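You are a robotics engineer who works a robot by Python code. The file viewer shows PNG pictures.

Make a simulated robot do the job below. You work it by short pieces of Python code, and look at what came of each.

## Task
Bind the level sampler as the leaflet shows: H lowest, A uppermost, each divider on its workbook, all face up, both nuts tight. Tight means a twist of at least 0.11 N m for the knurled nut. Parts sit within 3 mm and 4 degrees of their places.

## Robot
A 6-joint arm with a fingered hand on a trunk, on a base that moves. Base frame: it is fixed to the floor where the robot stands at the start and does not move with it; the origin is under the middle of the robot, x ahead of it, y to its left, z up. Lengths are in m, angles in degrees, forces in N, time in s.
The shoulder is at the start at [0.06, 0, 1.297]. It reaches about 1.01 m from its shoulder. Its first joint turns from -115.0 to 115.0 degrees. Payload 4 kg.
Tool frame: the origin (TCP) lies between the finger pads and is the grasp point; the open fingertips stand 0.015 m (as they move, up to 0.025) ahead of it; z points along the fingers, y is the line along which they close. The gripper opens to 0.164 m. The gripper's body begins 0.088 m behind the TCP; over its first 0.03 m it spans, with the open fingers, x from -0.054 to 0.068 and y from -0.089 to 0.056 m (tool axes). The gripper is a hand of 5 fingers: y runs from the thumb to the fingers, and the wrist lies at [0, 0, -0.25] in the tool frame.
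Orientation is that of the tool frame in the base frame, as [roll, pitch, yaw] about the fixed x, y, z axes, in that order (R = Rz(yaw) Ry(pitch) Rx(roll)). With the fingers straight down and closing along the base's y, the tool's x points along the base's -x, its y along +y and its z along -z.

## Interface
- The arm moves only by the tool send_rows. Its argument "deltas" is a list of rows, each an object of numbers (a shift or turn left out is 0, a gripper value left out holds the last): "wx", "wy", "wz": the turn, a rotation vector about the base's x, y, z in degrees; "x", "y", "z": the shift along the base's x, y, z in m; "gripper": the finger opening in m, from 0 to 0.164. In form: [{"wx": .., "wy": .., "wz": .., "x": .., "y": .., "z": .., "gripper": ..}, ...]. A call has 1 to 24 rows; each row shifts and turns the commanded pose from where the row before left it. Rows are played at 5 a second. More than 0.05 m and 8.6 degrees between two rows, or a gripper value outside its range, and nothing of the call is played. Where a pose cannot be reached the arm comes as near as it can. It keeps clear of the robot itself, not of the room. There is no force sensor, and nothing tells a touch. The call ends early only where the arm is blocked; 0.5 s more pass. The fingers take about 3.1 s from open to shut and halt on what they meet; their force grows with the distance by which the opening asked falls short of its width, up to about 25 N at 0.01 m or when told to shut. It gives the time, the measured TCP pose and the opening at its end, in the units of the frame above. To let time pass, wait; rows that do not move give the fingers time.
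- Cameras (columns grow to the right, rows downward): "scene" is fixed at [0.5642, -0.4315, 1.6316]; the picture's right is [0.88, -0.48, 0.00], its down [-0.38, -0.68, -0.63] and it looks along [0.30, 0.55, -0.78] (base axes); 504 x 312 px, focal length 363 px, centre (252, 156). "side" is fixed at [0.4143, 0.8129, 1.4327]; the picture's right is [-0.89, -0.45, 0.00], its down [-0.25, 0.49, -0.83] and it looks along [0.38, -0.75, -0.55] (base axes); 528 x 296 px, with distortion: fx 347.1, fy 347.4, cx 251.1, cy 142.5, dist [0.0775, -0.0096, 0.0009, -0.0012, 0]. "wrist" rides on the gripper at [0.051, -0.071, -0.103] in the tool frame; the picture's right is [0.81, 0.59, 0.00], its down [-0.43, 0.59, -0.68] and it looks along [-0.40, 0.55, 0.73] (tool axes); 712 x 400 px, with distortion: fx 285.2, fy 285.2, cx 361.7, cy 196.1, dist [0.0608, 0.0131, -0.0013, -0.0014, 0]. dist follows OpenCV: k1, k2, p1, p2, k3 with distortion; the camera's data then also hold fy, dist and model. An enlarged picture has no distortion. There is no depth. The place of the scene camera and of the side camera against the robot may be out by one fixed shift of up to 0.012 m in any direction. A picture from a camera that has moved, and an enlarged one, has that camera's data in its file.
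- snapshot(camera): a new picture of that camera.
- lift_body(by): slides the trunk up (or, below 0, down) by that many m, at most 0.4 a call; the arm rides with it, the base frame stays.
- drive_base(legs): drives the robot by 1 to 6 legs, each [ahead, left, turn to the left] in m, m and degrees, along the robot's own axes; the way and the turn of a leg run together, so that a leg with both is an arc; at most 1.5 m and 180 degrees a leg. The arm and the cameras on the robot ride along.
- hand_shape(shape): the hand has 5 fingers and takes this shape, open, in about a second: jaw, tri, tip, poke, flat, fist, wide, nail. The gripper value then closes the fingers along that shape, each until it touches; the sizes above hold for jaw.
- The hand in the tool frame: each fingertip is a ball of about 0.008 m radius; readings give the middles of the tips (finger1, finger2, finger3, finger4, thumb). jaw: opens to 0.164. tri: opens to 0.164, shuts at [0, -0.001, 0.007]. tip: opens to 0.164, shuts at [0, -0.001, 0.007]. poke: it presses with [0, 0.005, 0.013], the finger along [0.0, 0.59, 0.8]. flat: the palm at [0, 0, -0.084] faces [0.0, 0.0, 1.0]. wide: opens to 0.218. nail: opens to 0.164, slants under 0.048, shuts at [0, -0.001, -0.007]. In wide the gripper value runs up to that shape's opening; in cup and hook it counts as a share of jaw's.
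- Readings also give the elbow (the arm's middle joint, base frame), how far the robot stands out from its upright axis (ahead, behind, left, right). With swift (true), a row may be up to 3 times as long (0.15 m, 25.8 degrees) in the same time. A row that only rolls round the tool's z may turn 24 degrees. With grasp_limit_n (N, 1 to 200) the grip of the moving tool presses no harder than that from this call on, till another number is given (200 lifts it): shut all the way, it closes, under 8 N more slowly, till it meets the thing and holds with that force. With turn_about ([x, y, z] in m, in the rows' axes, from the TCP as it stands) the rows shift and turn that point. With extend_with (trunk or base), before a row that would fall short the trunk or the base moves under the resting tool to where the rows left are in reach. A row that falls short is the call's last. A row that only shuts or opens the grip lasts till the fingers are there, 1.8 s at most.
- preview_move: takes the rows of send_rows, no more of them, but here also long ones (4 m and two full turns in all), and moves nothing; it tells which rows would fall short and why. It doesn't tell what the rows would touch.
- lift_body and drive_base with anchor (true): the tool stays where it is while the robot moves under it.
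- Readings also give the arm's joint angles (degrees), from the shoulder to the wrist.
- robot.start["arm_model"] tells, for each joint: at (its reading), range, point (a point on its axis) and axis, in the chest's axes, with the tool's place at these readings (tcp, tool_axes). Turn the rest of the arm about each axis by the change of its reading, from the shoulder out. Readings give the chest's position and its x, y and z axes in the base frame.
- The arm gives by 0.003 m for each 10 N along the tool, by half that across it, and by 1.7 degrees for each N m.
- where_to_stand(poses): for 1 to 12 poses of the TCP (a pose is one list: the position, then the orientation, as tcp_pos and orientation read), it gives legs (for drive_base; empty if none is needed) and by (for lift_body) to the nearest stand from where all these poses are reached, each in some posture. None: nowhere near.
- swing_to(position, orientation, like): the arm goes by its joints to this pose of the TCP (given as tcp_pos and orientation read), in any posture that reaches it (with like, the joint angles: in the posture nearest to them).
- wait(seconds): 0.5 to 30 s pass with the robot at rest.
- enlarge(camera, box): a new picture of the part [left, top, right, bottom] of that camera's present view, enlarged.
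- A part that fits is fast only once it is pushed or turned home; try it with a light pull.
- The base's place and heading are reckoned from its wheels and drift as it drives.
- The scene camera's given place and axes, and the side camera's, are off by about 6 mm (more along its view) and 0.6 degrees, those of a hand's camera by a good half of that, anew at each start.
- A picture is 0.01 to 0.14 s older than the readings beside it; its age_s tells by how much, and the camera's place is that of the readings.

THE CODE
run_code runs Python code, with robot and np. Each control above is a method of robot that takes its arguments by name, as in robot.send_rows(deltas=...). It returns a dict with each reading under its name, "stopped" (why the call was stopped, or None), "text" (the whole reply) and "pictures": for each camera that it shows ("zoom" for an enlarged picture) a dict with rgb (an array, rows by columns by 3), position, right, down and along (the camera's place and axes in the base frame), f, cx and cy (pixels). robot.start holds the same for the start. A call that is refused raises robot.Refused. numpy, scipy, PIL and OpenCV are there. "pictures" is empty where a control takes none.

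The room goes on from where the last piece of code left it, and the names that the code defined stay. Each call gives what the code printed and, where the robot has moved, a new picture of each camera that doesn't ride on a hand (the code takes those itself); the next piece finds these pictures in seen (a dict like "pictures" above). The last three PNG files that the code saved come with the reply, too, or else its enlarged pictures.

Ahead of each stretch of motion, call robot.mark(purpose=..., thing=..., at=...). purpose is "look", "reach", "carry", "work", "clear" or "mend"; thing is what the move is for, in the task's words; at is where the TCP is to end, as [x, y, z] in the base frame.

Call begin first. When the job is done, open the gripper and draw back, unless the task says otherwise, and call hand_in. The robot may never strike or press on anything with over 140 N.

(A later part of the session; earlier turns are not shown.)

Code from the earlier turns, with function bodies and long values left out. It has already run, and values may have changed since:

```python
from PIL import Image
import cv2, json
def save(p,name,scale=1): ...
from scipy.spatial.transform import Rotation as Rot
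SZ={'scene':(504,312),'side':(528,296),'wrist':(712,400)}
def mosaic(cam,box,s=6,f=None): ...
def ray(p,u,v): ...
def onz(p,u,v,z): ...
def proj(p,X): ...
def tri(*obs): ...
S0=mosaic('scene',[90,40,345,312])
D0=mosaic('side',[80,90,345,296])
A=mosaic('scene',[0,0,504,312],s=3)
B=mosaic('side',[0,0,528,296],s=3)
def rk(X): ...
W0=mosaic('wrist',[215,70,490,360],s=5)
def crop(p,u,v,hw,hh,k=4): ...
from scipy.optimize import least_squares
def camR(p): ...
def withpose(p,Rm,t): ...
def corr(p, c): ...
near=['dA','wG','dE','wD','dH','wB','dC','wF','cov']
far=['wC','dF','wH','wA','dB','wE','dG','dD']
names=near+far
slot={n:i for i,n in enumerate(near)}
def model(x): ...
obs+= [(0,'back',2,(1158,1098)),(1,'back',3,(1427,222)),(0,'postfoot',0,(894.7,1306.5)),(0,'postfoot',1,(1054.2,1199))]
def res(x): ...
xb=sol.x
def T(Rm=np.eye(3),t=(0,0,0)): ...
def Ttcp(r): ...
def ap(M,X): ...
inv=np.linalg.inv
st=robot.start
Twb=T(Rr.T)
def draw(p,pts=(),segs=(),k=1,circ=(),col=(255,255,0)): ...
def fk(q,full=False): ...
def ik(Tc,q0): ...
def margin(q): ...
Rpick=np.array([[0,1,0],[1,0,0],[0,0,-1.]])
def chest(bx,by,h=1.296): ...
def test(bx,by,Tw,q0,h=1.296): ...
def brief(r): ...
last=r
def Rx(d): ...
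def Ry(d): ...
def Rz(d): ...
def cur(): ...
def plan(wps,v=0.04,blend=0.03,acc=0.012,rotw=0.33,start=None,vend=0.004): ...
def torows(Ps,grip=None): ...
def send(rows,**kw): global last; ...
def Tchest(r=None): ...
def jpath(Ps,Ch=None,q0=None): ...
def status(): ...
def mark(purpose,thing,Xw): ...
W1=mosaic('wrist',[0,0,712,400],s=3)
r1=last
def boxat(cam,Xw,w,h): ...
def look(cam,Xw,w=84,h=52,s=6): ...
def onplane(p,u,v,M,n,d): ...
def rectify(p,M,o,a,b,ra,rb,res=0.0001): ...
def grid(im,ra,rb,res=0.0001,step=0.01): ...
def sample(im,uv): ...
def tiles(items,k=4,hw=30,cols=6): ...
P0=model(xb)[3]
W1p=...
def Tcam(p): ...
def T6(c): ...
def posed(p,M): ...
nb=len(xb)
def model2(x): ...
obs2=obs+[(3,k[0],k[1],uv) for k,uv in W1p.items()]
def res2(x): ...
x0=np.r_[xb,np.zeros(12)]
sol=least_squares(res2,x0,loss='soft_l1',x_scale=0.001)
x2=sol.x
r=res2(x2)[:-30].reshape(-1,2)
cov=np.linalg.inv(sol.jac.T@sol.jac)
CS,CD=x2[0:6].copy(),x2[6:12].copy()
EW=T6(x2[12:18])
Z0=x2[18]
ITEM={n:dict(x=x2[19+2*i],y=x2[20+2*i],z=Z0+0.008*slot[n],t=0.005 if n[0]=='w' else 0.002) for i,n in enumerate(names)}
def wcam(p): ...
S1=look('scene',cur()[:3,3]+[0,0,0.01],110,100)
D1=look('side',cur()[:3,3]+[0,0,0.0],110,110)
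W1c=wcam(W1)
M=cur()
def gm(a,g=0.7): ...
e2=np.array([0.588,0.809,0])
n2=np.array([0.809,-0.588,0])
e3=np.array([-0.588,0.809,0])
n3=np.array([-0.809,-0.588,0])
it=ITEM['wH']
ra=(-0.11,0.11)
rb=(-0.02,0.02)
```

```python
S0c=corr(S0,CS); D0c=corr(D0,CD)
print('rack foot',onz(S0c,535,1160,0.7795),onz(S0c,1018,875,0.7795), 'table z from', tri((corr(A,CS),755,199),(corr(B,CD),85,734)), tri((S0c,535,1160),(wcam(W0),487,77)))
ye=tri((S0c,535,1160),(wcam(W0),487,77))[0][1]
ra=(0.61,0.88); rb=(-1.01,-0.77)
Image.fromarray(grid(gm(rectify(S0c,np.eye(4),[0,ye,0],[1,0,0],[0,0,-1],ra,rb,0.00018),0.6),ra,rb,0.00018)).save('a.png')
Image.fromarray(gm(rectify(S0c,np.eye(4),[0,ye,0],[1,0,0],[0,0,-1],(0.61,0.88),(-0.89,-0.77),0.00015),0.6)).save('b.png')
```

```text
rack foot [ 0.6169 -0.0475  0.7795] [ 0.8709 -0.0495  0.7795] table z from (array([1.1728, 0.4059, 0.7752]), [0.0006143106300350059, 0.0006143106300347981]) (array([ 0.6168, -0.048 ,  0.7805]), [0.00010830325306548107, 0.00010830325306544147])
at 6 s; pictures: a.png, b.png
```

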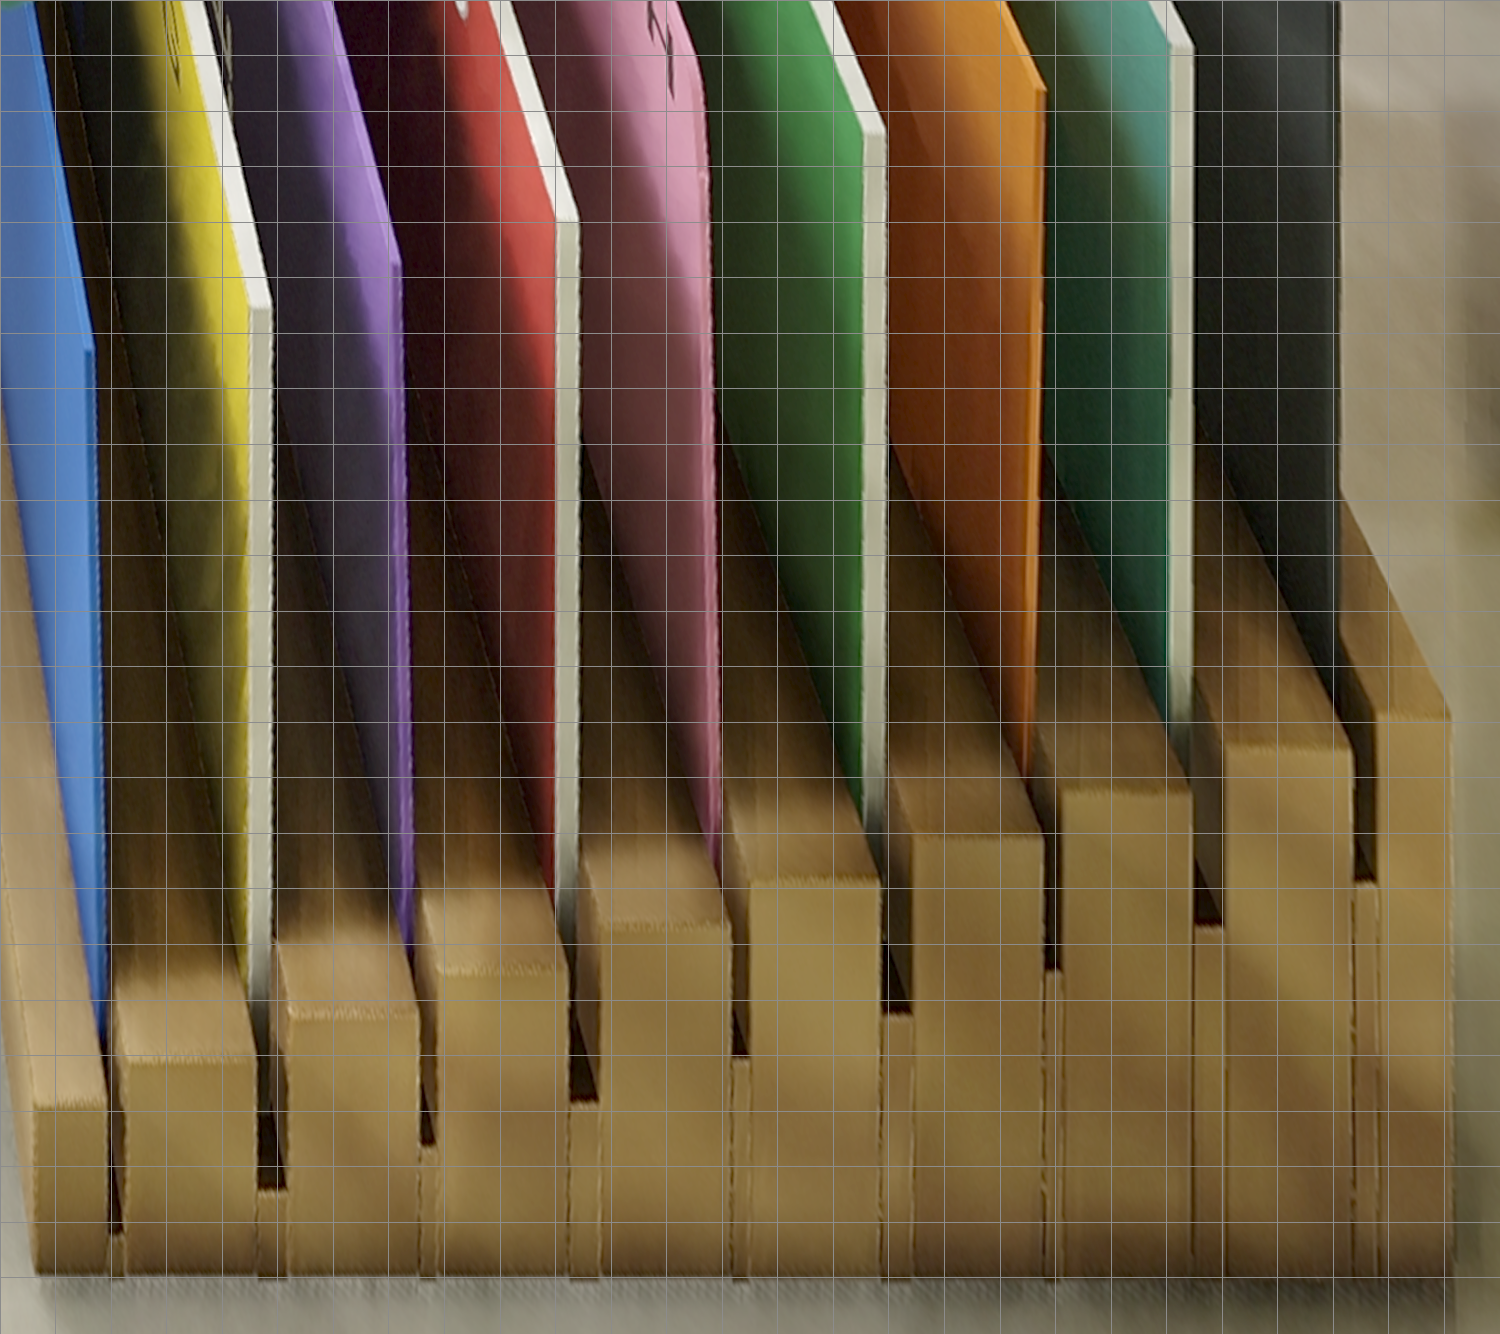

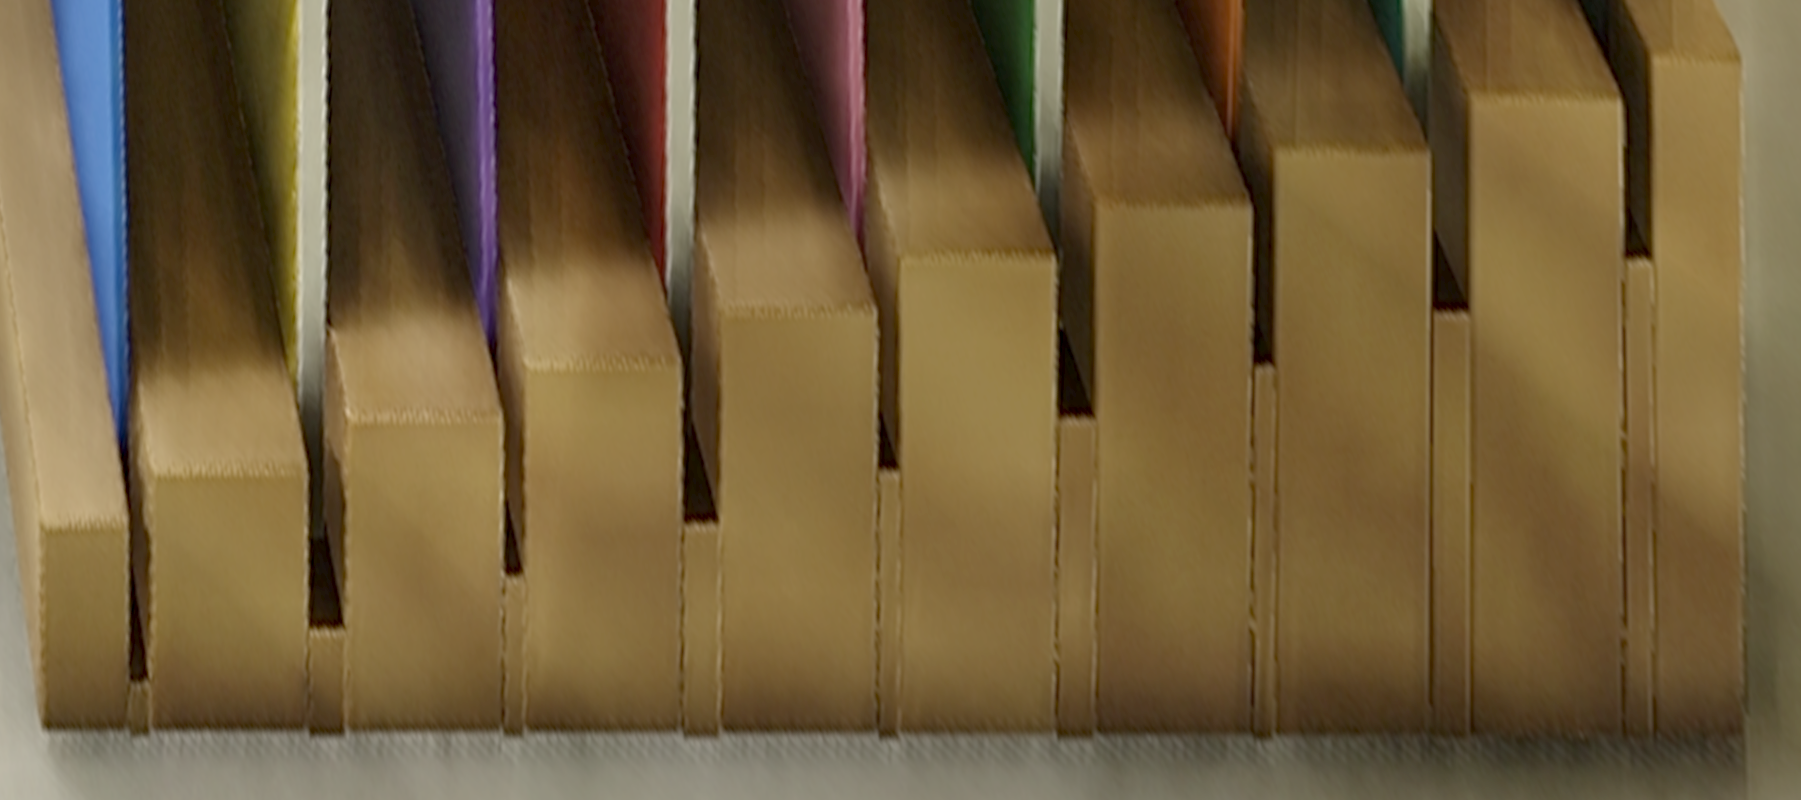

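```python
for n in names: ITEM[n]['t']=0.0042 if n[0]=='w' else 0.002
it=ITEM['wH']; xc=it['x']+it['t']/2
G=T(Rpick,[xc+0.0012-0.002,it['y'],it['z']+0.0165])
mark('reach','workbook H',[xc-0.005,it['y'],it['z']-0.002])
send(torows(plan([G],v=0.008),0.007)); status(); print(last['fingertips'])
def wlook(box=[230,60,520,300],s=4): return wcam(mosaic('wrist',box,s=s))
def rackview(n,Wc,res=0.00015):
    ims=[]; lst=near if n in near else far; k=lst.index(n)
    for m in lst[max(k-1,0):k+2]:
        v=ITEM[m]; ra=(-0.02,0.11); rb=(-0.012,0.012)
        ims.append(grid(gm(rectify(Wc,np.eye(4),[v['x'],v['y'],v['z']],[0,1,0],[1,0,0],ra,rb,res)),ra,rb,res,0.005))
    return np.vstack(ims)
Wc=wlook([230,0,620,300]); Image.fromarray(gm(Wc['rgb'],0.8)).save('a.png'); Image.fromarray(rackview('wH',Wc)).save('b.png')
D1=look('side',cur()[:3,3],88,70); S1=look('scene',cur()[:3,3],84,70); 
def hcat(ims,h=None):
    h=h or max(i.shape[0] for i in ims); return np.hstack([cv2.resize(i,(int(i.shape[1]*h/i.shape[0]),h),interpolation=cv2.INTER_CUBIC) for i in ims])
Image.fromarray(hcat([gm(S1['rgb'],0.8),gm(D1['rgb'],0.8)],720)).save('c.png')
```

```text
t 7.1 tcp(w) [0.6875 0.2913 0.9659] open 0.0102 J [-32.6, 64.3, 0.0, 60.1, -0.4, 55.4, 25.9] chest z 1.2971 stopped None
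[[0.1089, -0.0346, -0.0059], [0.0056, 0.0068, 0.0037], [-0.0063, 0.0072, 0.0036], [-0.1057, -0.0346, -0.0055], [0.0002, -0.0059, 0.0031]]
at 7 s; pictures: scene, side, a.png, b.png, c.png
```

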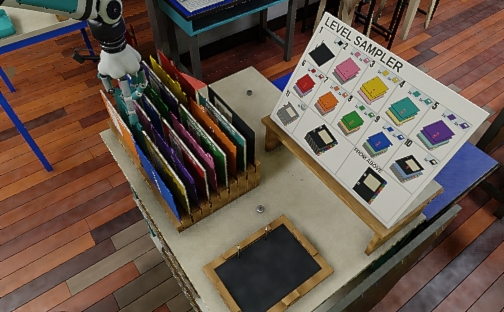

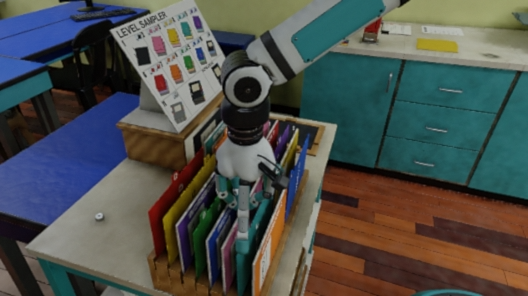

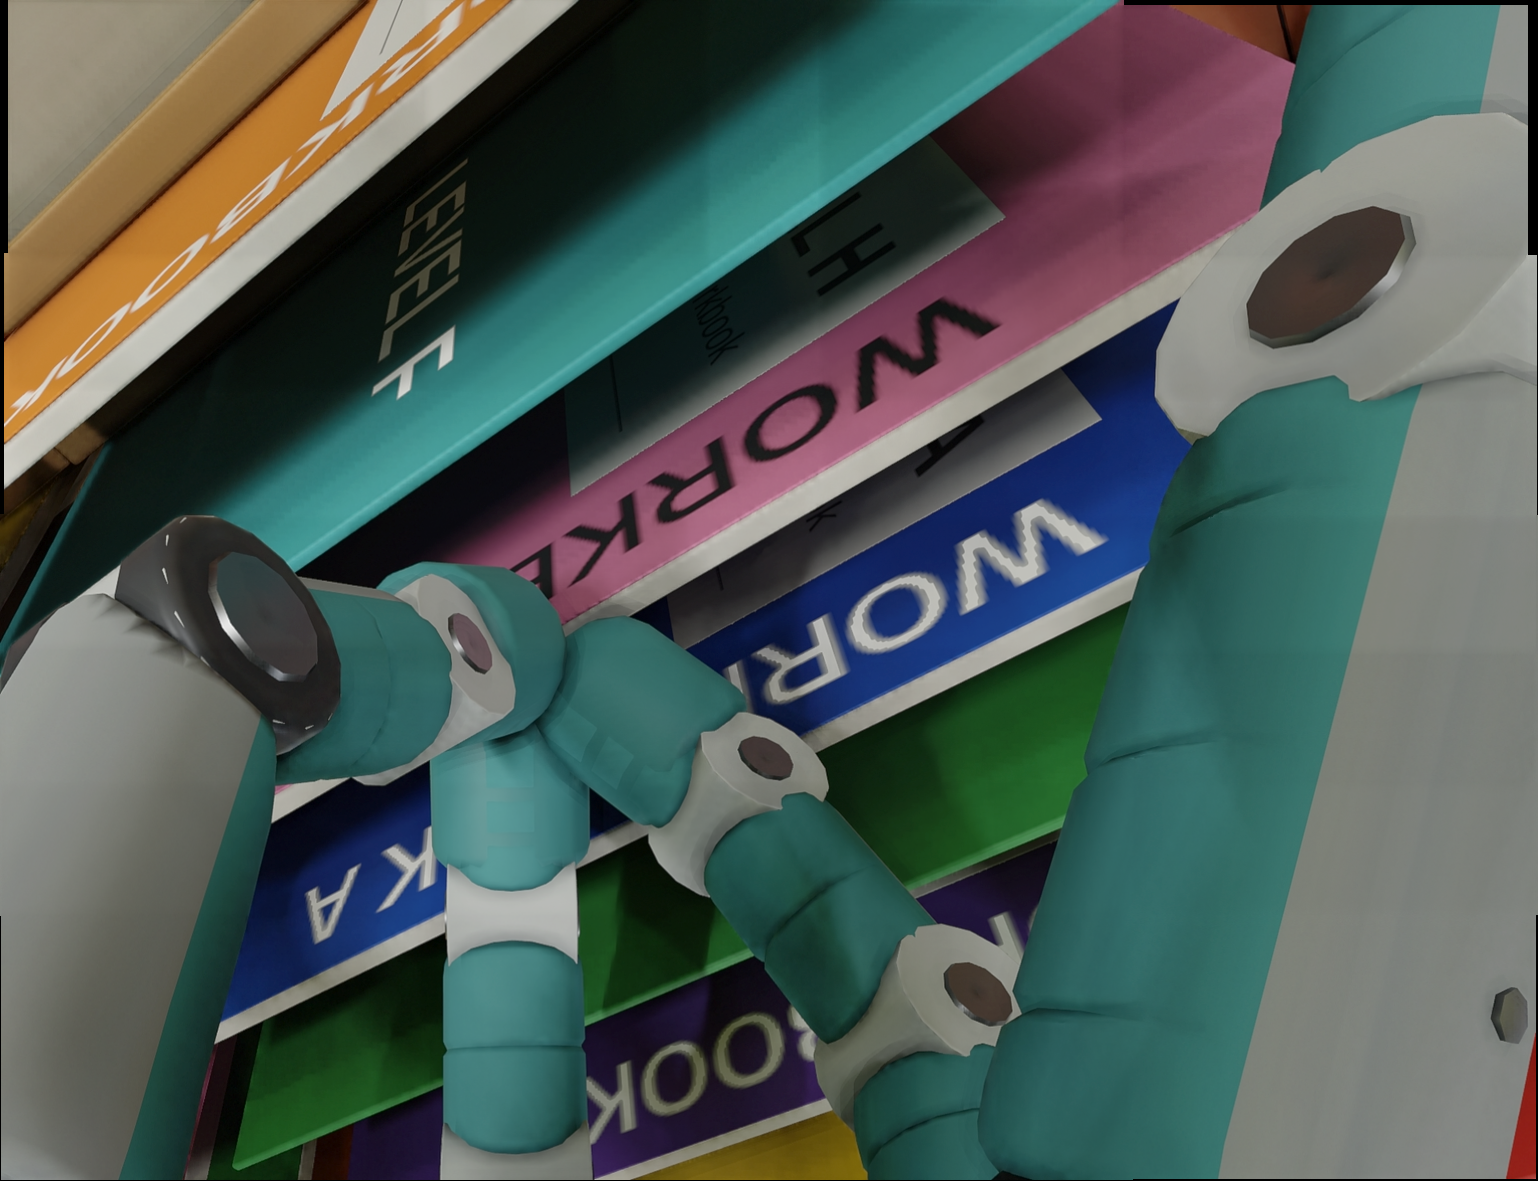

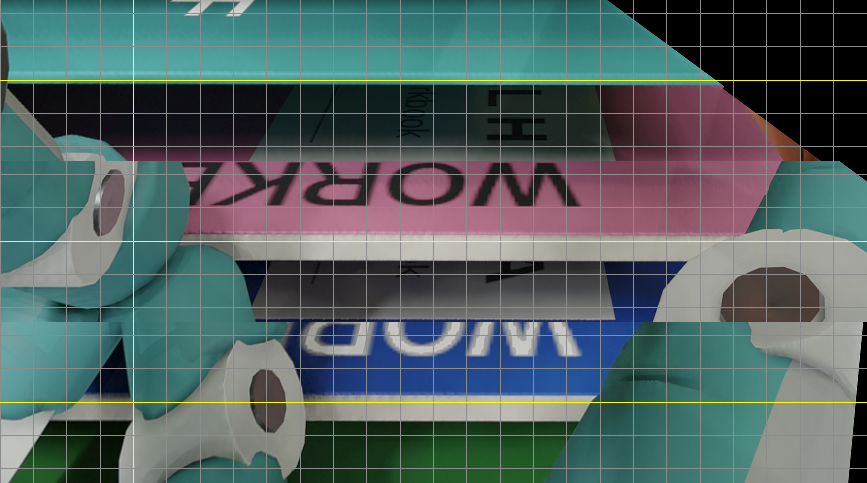

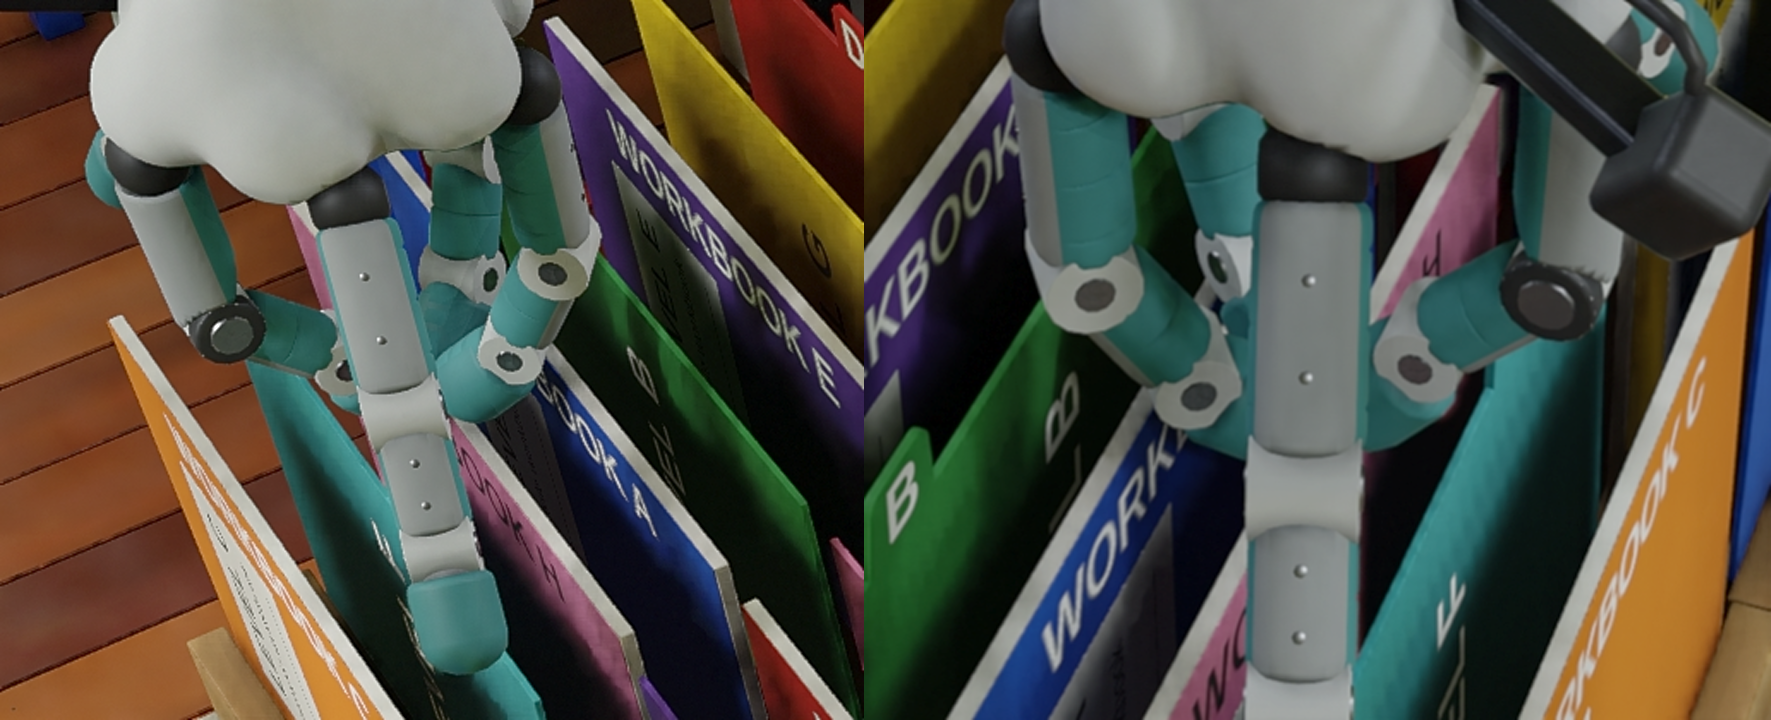

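```python
def rel(steps,grip=None,**kw):
    """steps: world shifts in m, one per row"""
    c=cur(); Ps=[c]
    for s in steps: Ps.append(T(c[:3,:3],Ps[-1][:3,3]+np.array(s,float)))
    return send(torows(Ps,grip),**kw)
rel([[0,0,0],[-0.0015,0,-0.001],[-0.0012,0,-0.002],[-0.0012,0,-0.0015],[-0.0012,0,-0.0015],[-0.0012,0,-0.0015]],0.012); status(); print(last['fingertips'])
def gview(n):
    Wc=wlook([230,0,620,300]); 
    D1=look('side',cur()[:3,3],88,70); S1=look('scene',cur()[:3,3],84,70)
    Image.fromarray(gm(Wc['rgb'],0.8)[200:1100,:1300]).save('a.png'); Image.fromarray(rackview(n,Wc)).save('b.png'); Image.fromarray(hcat([gm(S1['rgb'],0.8),gm(D1['rgb'],0.8)],720)).save('c.png')
gview('wH')
```

```text
t 8.9 tcp(w) [0.6829 0.2912 0.9665] open 0.0127 J [-32.8, 63.7, 0.0, 61.4, -0.5, 54.4, 26.1] chest z 1.2962 stopped None
[[0.1129, -0.0369, -0.0108], [0.007, 0.0099, 0.0057], [-0.0078, 0.0097, 0.0058], [-0.1138, -0.0367, -0.011], [0.0006, -0.014, 0.0059]]
at 9 s; pictures: scene, side, a.png, b.png, c.png
```

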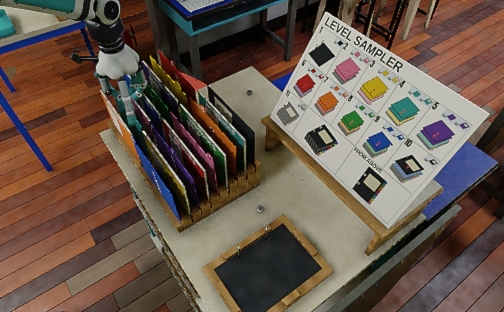

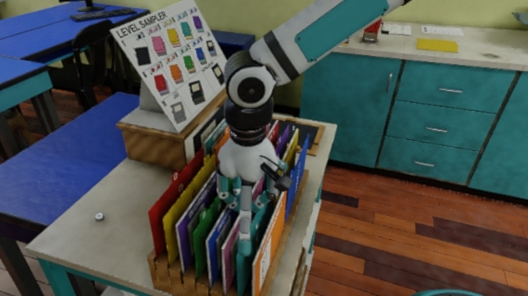

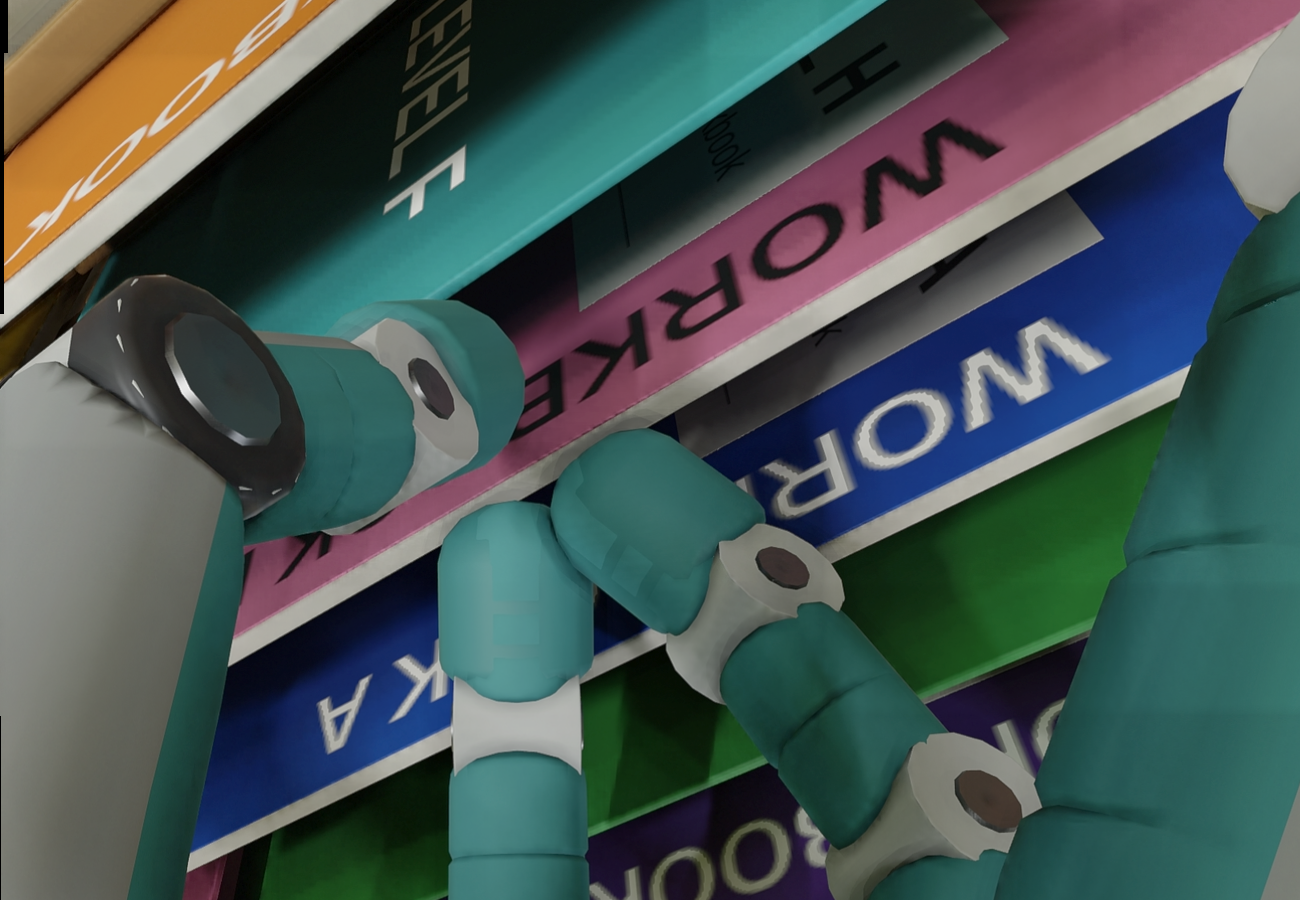

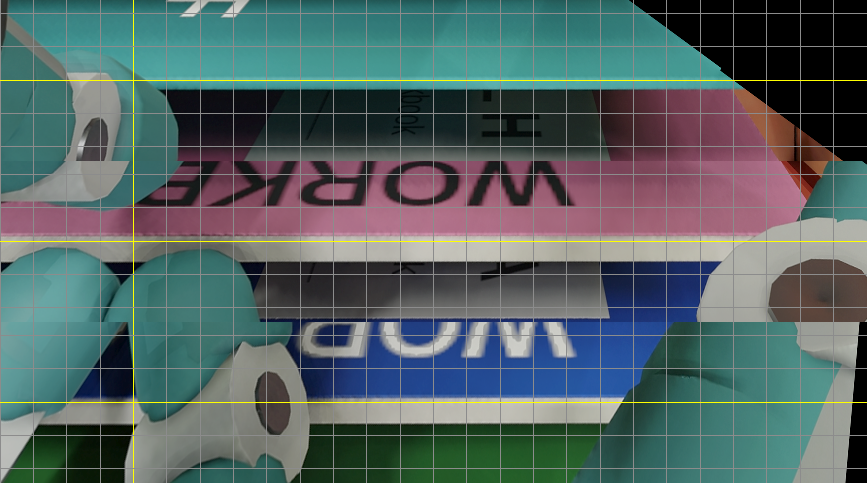

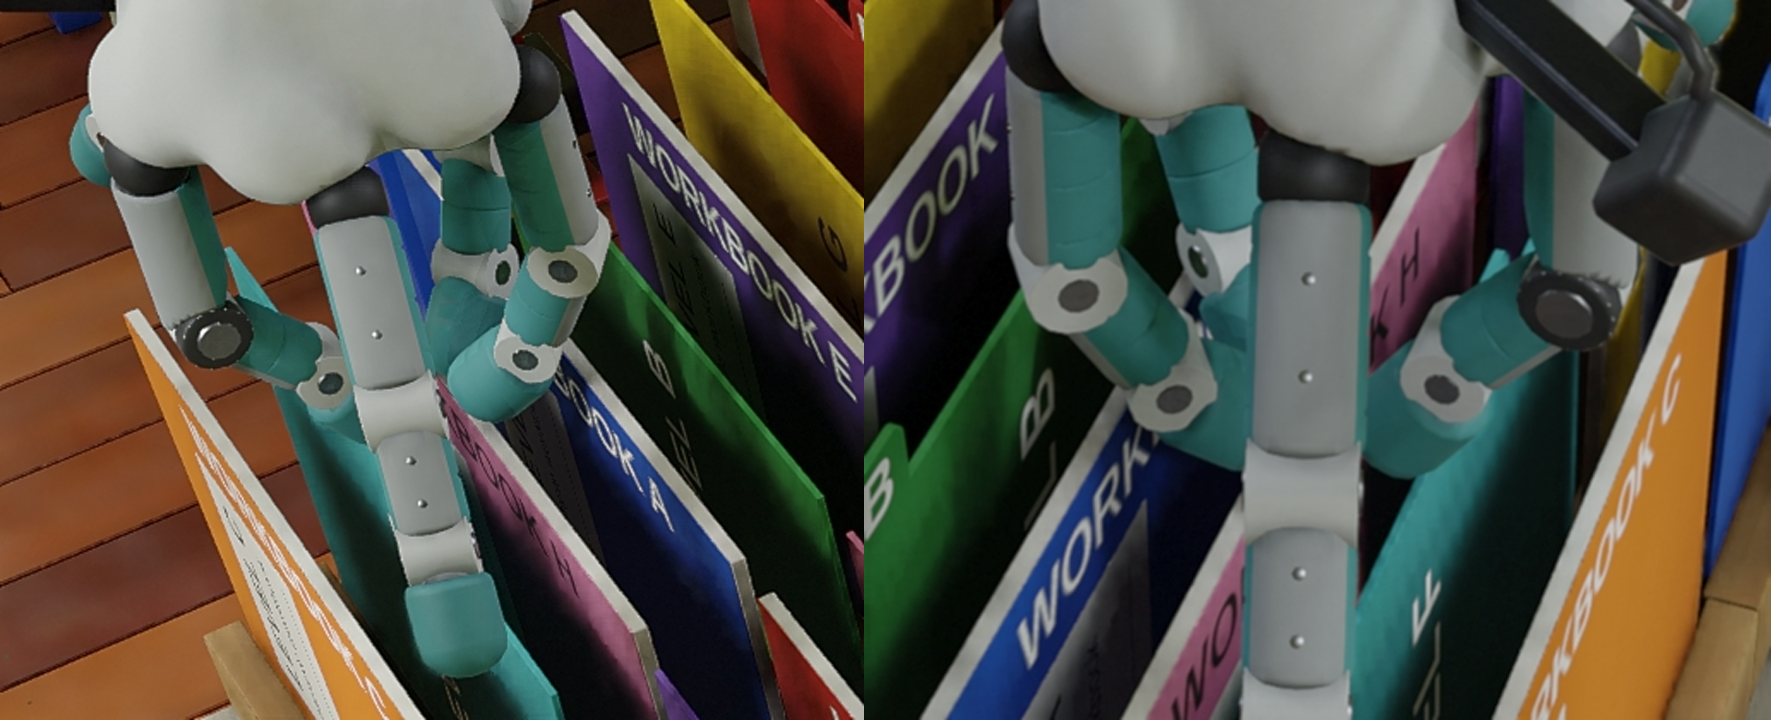

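```python
print(last['text'])
M=cur()
D1=look('side',M[:3,3],88,70); S1=look('scene',M[:3,3],84,70); Wc=wlook([300,110,450,260],6)
ra=(-0.01,0.06); rb=(-0.03,0.03)
ims=[grid(gm(rectify(p,M,o,e,[0,0,1],ra,rb,0.00008)),ra,rb,0.00008) for p,o,e in ((S1,0.0*n3,e3),(D1,0.0*n2,e2))]
Image.fromarray(np.hstack(ims)).save('b.png')
sg=[(np.array([v['x']+dx,v['y']-0.105,v['z']]),np.array([v['x']+dx,v['y']+0.105,v['z']])) for n,v in ITEM.items() if n in ('wH','wA','dF') for dx in (0,v['t'])]
Image.fromarray(gm(Wc['rgb'],0.8)).save('a.png')
u,v=proj(S1,M[:3,3]+[0.012,0,-0.005]); u2,v2=proj(D1,M[:3,3]+[0.012,0,-0.005])
Image.fromarray(np.hstack([gm(crop(S1,u,v,70,70,6)),gm(crop(D1,u2,v2,70,70,6))])).save('c.png')
```

```text
time_s: 8.9
tcp_pos: [0.6413, 0.3739, 0.9665]
orientation: [179.4, 0.2, 97.0]
opening: 0.0127
shape: tri
fingertips: [[0.1129, -0.0369, -0.0108], [0.007, 0.0099, 0.0057], [-0.0078, 0.0097, 0.0058], [-0.1138, -0.0367, -0.011], [0.0006, -0.014, 0.0059]]
joint angles: [-32.8, 63.7, 0.0, 61.4, -0.5, 54.4, 26.1]
elbow: [0.338, 0.1848, 1.4209]
joints allow a turn about the tool's z of: [140.0, -190.0]
trunk travel left (down, up): [-0.825, 0.165]
robot x, y, heading: [-0.0008, -0.0015, -0.1]
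stands out: [0.698, 0.308, 0.495, 0.308]
chest position: [0.0006, 0.0033, 1.2962]
chest axes: [[1.0, 0.0, -0.001], [0.0, 1.0, -0.0018], [0.001, 0.0018, 1.0]]
at 9 s; pictures: b.png, a.png, c.png
```

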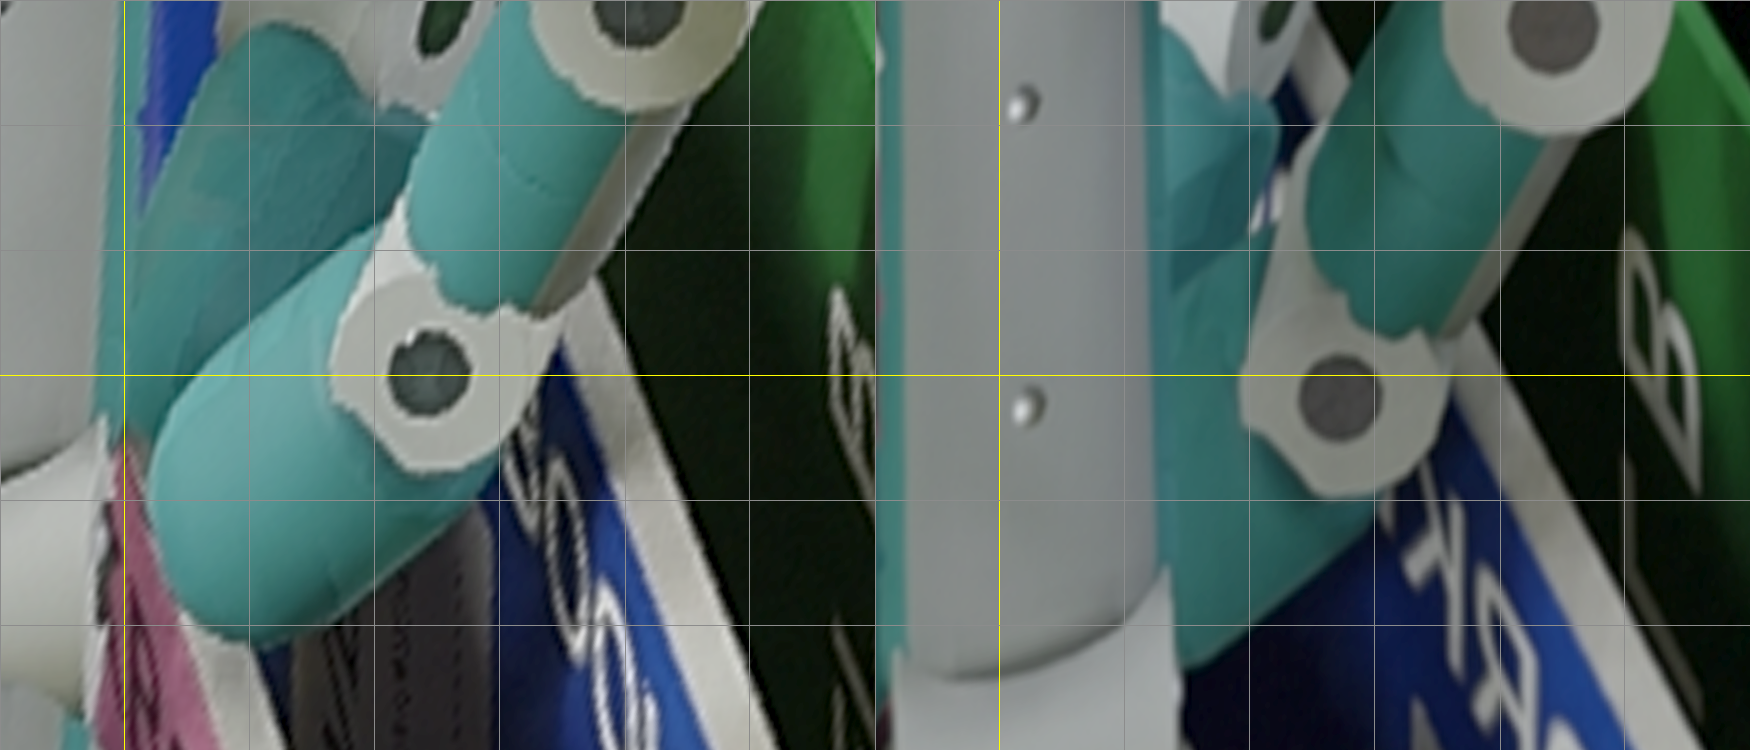

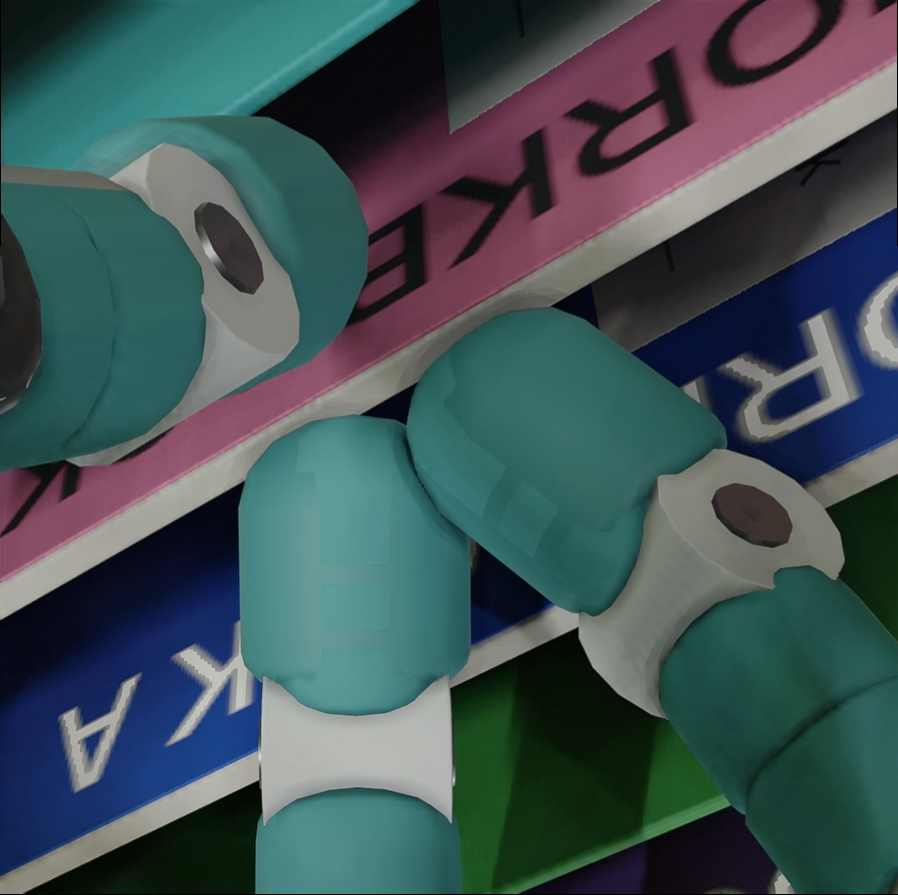

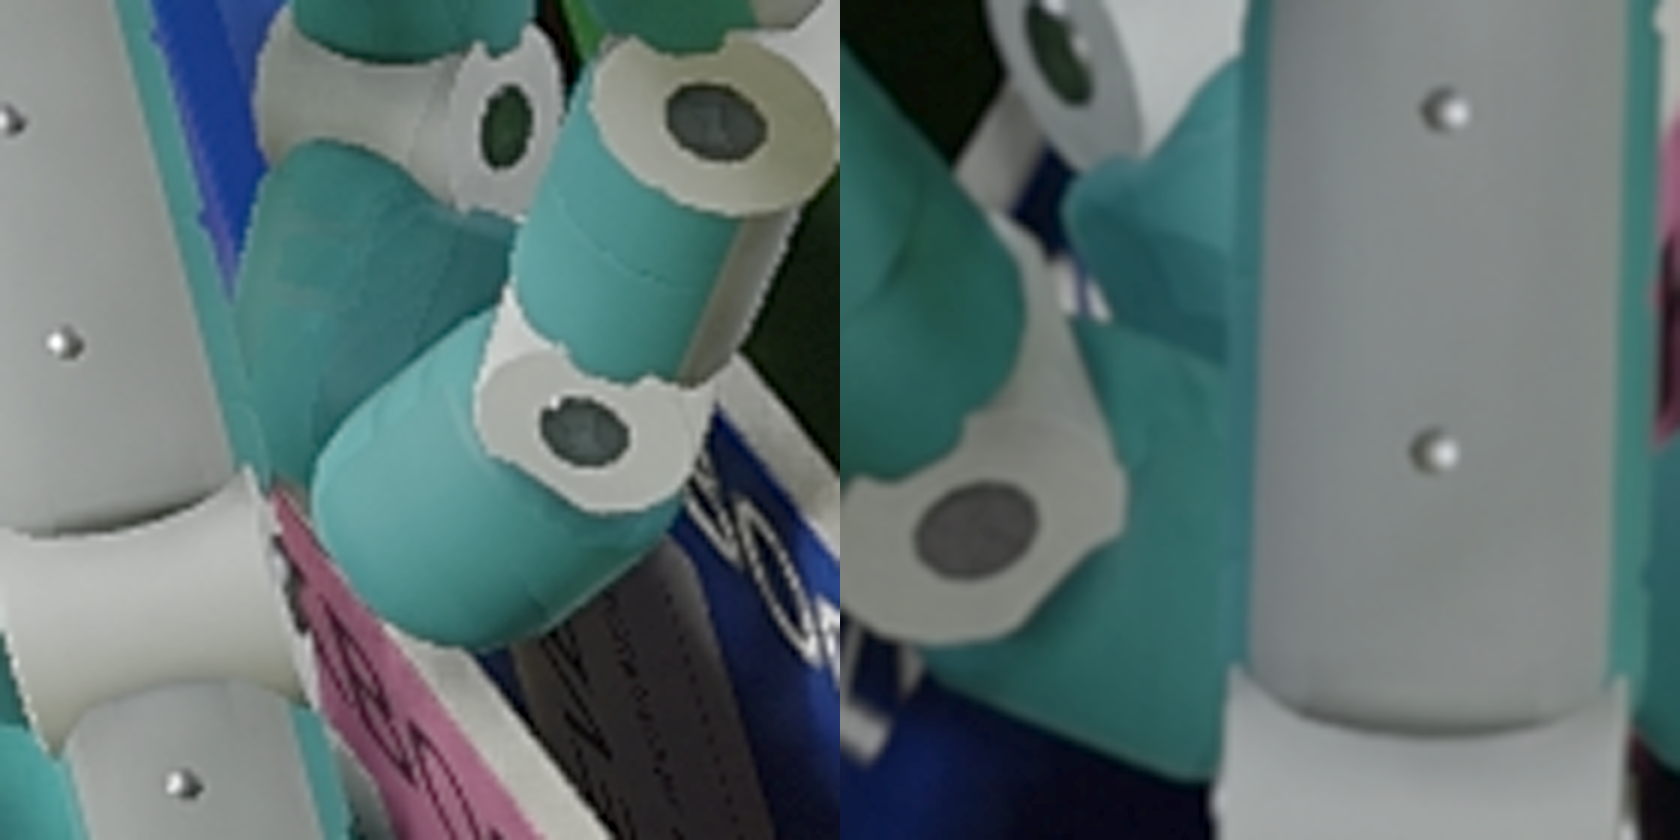

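```python
def corners(ns,k=5,hw=22):
    rows=[]
    for cam,ref in (('side',D0c),('scene',S0c)):
        new=[];old=[]
        for n in ns:
            v=ITEM[n]
            for e in (-0.105,0.105):
                X=np.array([v['x'],v['y']+e,v['z']]); p=look(cam,X,SZ[cam][0]/6,SZ[cam][1]/6)
                new.append((p,proj(p,X),n+' now')); old.append((ref,proj(ref,X),n+' start'))
        rows+=[tiles(old,k,hw,len(old)),tiles(new,k,hw,len(new))]
    return np.vstack(rows)
Image.fromarray(corners(['dF','wH','wA'])).save('a.png')
```

```text
at 9 s; pictures: a.png
```

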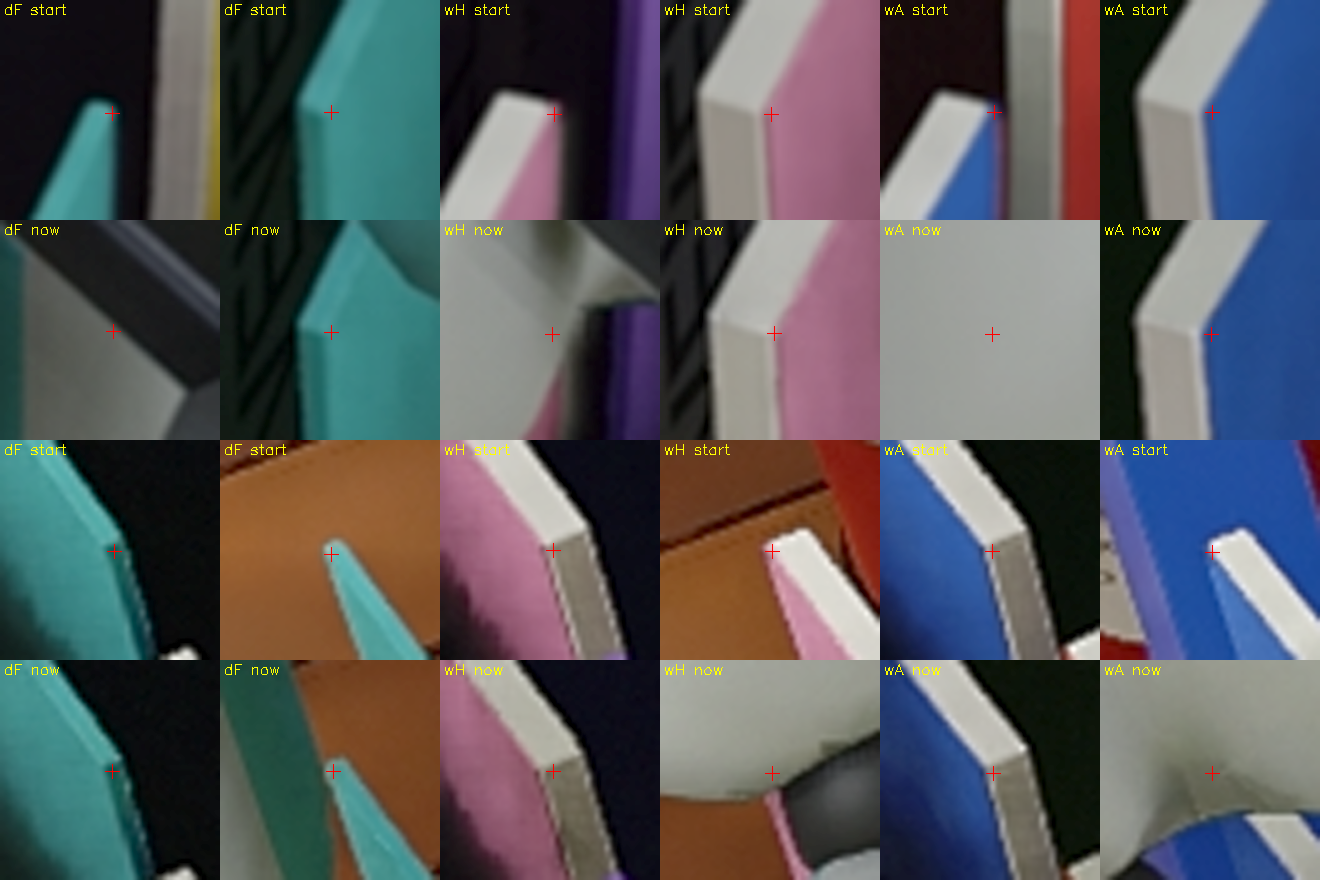

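```python
pv=robot.preview_move(deltas=[dict(x=0,y=0,z=0)]); print(pv)
print(ap(Ttcp(last),np.array(last['fingertips'])))
```

```text
{'stopped': None, 'text': 'every row is in reach\nfingertips at the last pose, as now bent (base frame): [[0.589, 0.481, 0.97], [0.648, 0.381, 0.953], [0.65, 0.366, 0.953], [0.616, 0.256, 0.971], [0.625, 0.371, 0.953]]', 'every row is in reach': '', 'fingertips at the last pose, as now bent (base frame)': [[0.589, 0.481, 0.97], [0.648, 0.381, 0.953], [0.65, 0.366, 0.953], [0.616, 0.256, 0.971], [0.625, 0.371, 0.953]], 'pictures': {}}
[[0.5908 0.4815 0.9765]
 [0.6503 0.382  0.9609]
 [0.6519 0.3673 0.9608]
 [0.6186 0.2565 0.9775]
 [0.6274 0.3728 0.9605]]
at 9 s; pictures: scene, side
```

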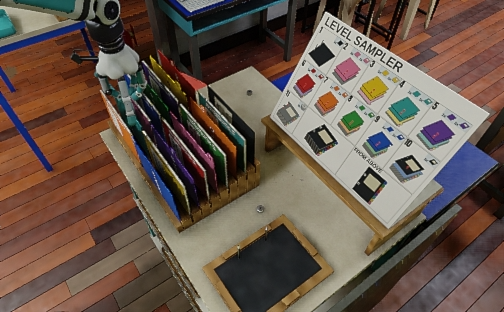

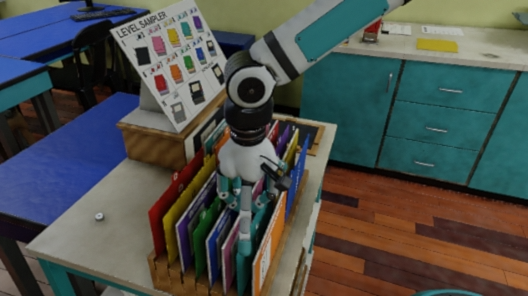

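```python
def Rg(beta): return Ry(-beta)@Rpick
def atF(beta,F,yf=0.0118,zf=0.006):
    """tool pose that puts the middle of the two finger tips at F"""
    Rm=Rg(beta); return T(Rm,np.array(F,float)-Rm@[0,yf,zf])
it=ITEM['wH']; xbk=it['x']+it['t']; top=it['z']
c0=T(Rpick,[0.6812,0.2913,0.9584])
G=atF(14,[xbk+0.011-0.0005,it['y'],top+0.012])
mark('mend','workbook H',G[:3,3])
Ps=plan([T(Rpick,[0.6845,0.2913,0.9715]),atF(14,[xbk+0.0105,it['y'],top+0.018]),G],v=[0.008,0.022,0.005],blend=0.006,start=c0)
print(len(Ps)); send(torows(Ps,{2:0.014})); status(); print(last['fingertips'],last['orientation'])
def tipsw(): return ap(cur(),np.array(last['fingertips']))
print(tipsw()-[xbk,it['y'],top])
gview('wH')
```

```text
9
t 10.8 tcp(w) [0.6874 0.2901 0.9665] open 0.014 J [-34.7, 56.5, 0.0, 76.7, -11.5, 34.9, 36.6] chest z 1.2979 stopped None
[[0.1129, -0.0369, -0.0108], [0.0089, 0.0123, 0.007], [-0.0086, 0.013, 0.0079], [-0.1138, -0.0367, -0.011], [-0.0001, -0.0151, 0.0056]] [166.1, 0.1, 96.9]
[[-0.0412  0.1128  0.0174]
 [ 0.0104  0.0086  0.0122]
 [ 0.0112 -0.0089  0.0115]
 [-0.042  -0.1139  0.0181]
 [-0.0166 -0.0003  0.007 ]]
at 11 s; pictures: scene, side, a.png, b.png, c.png
```

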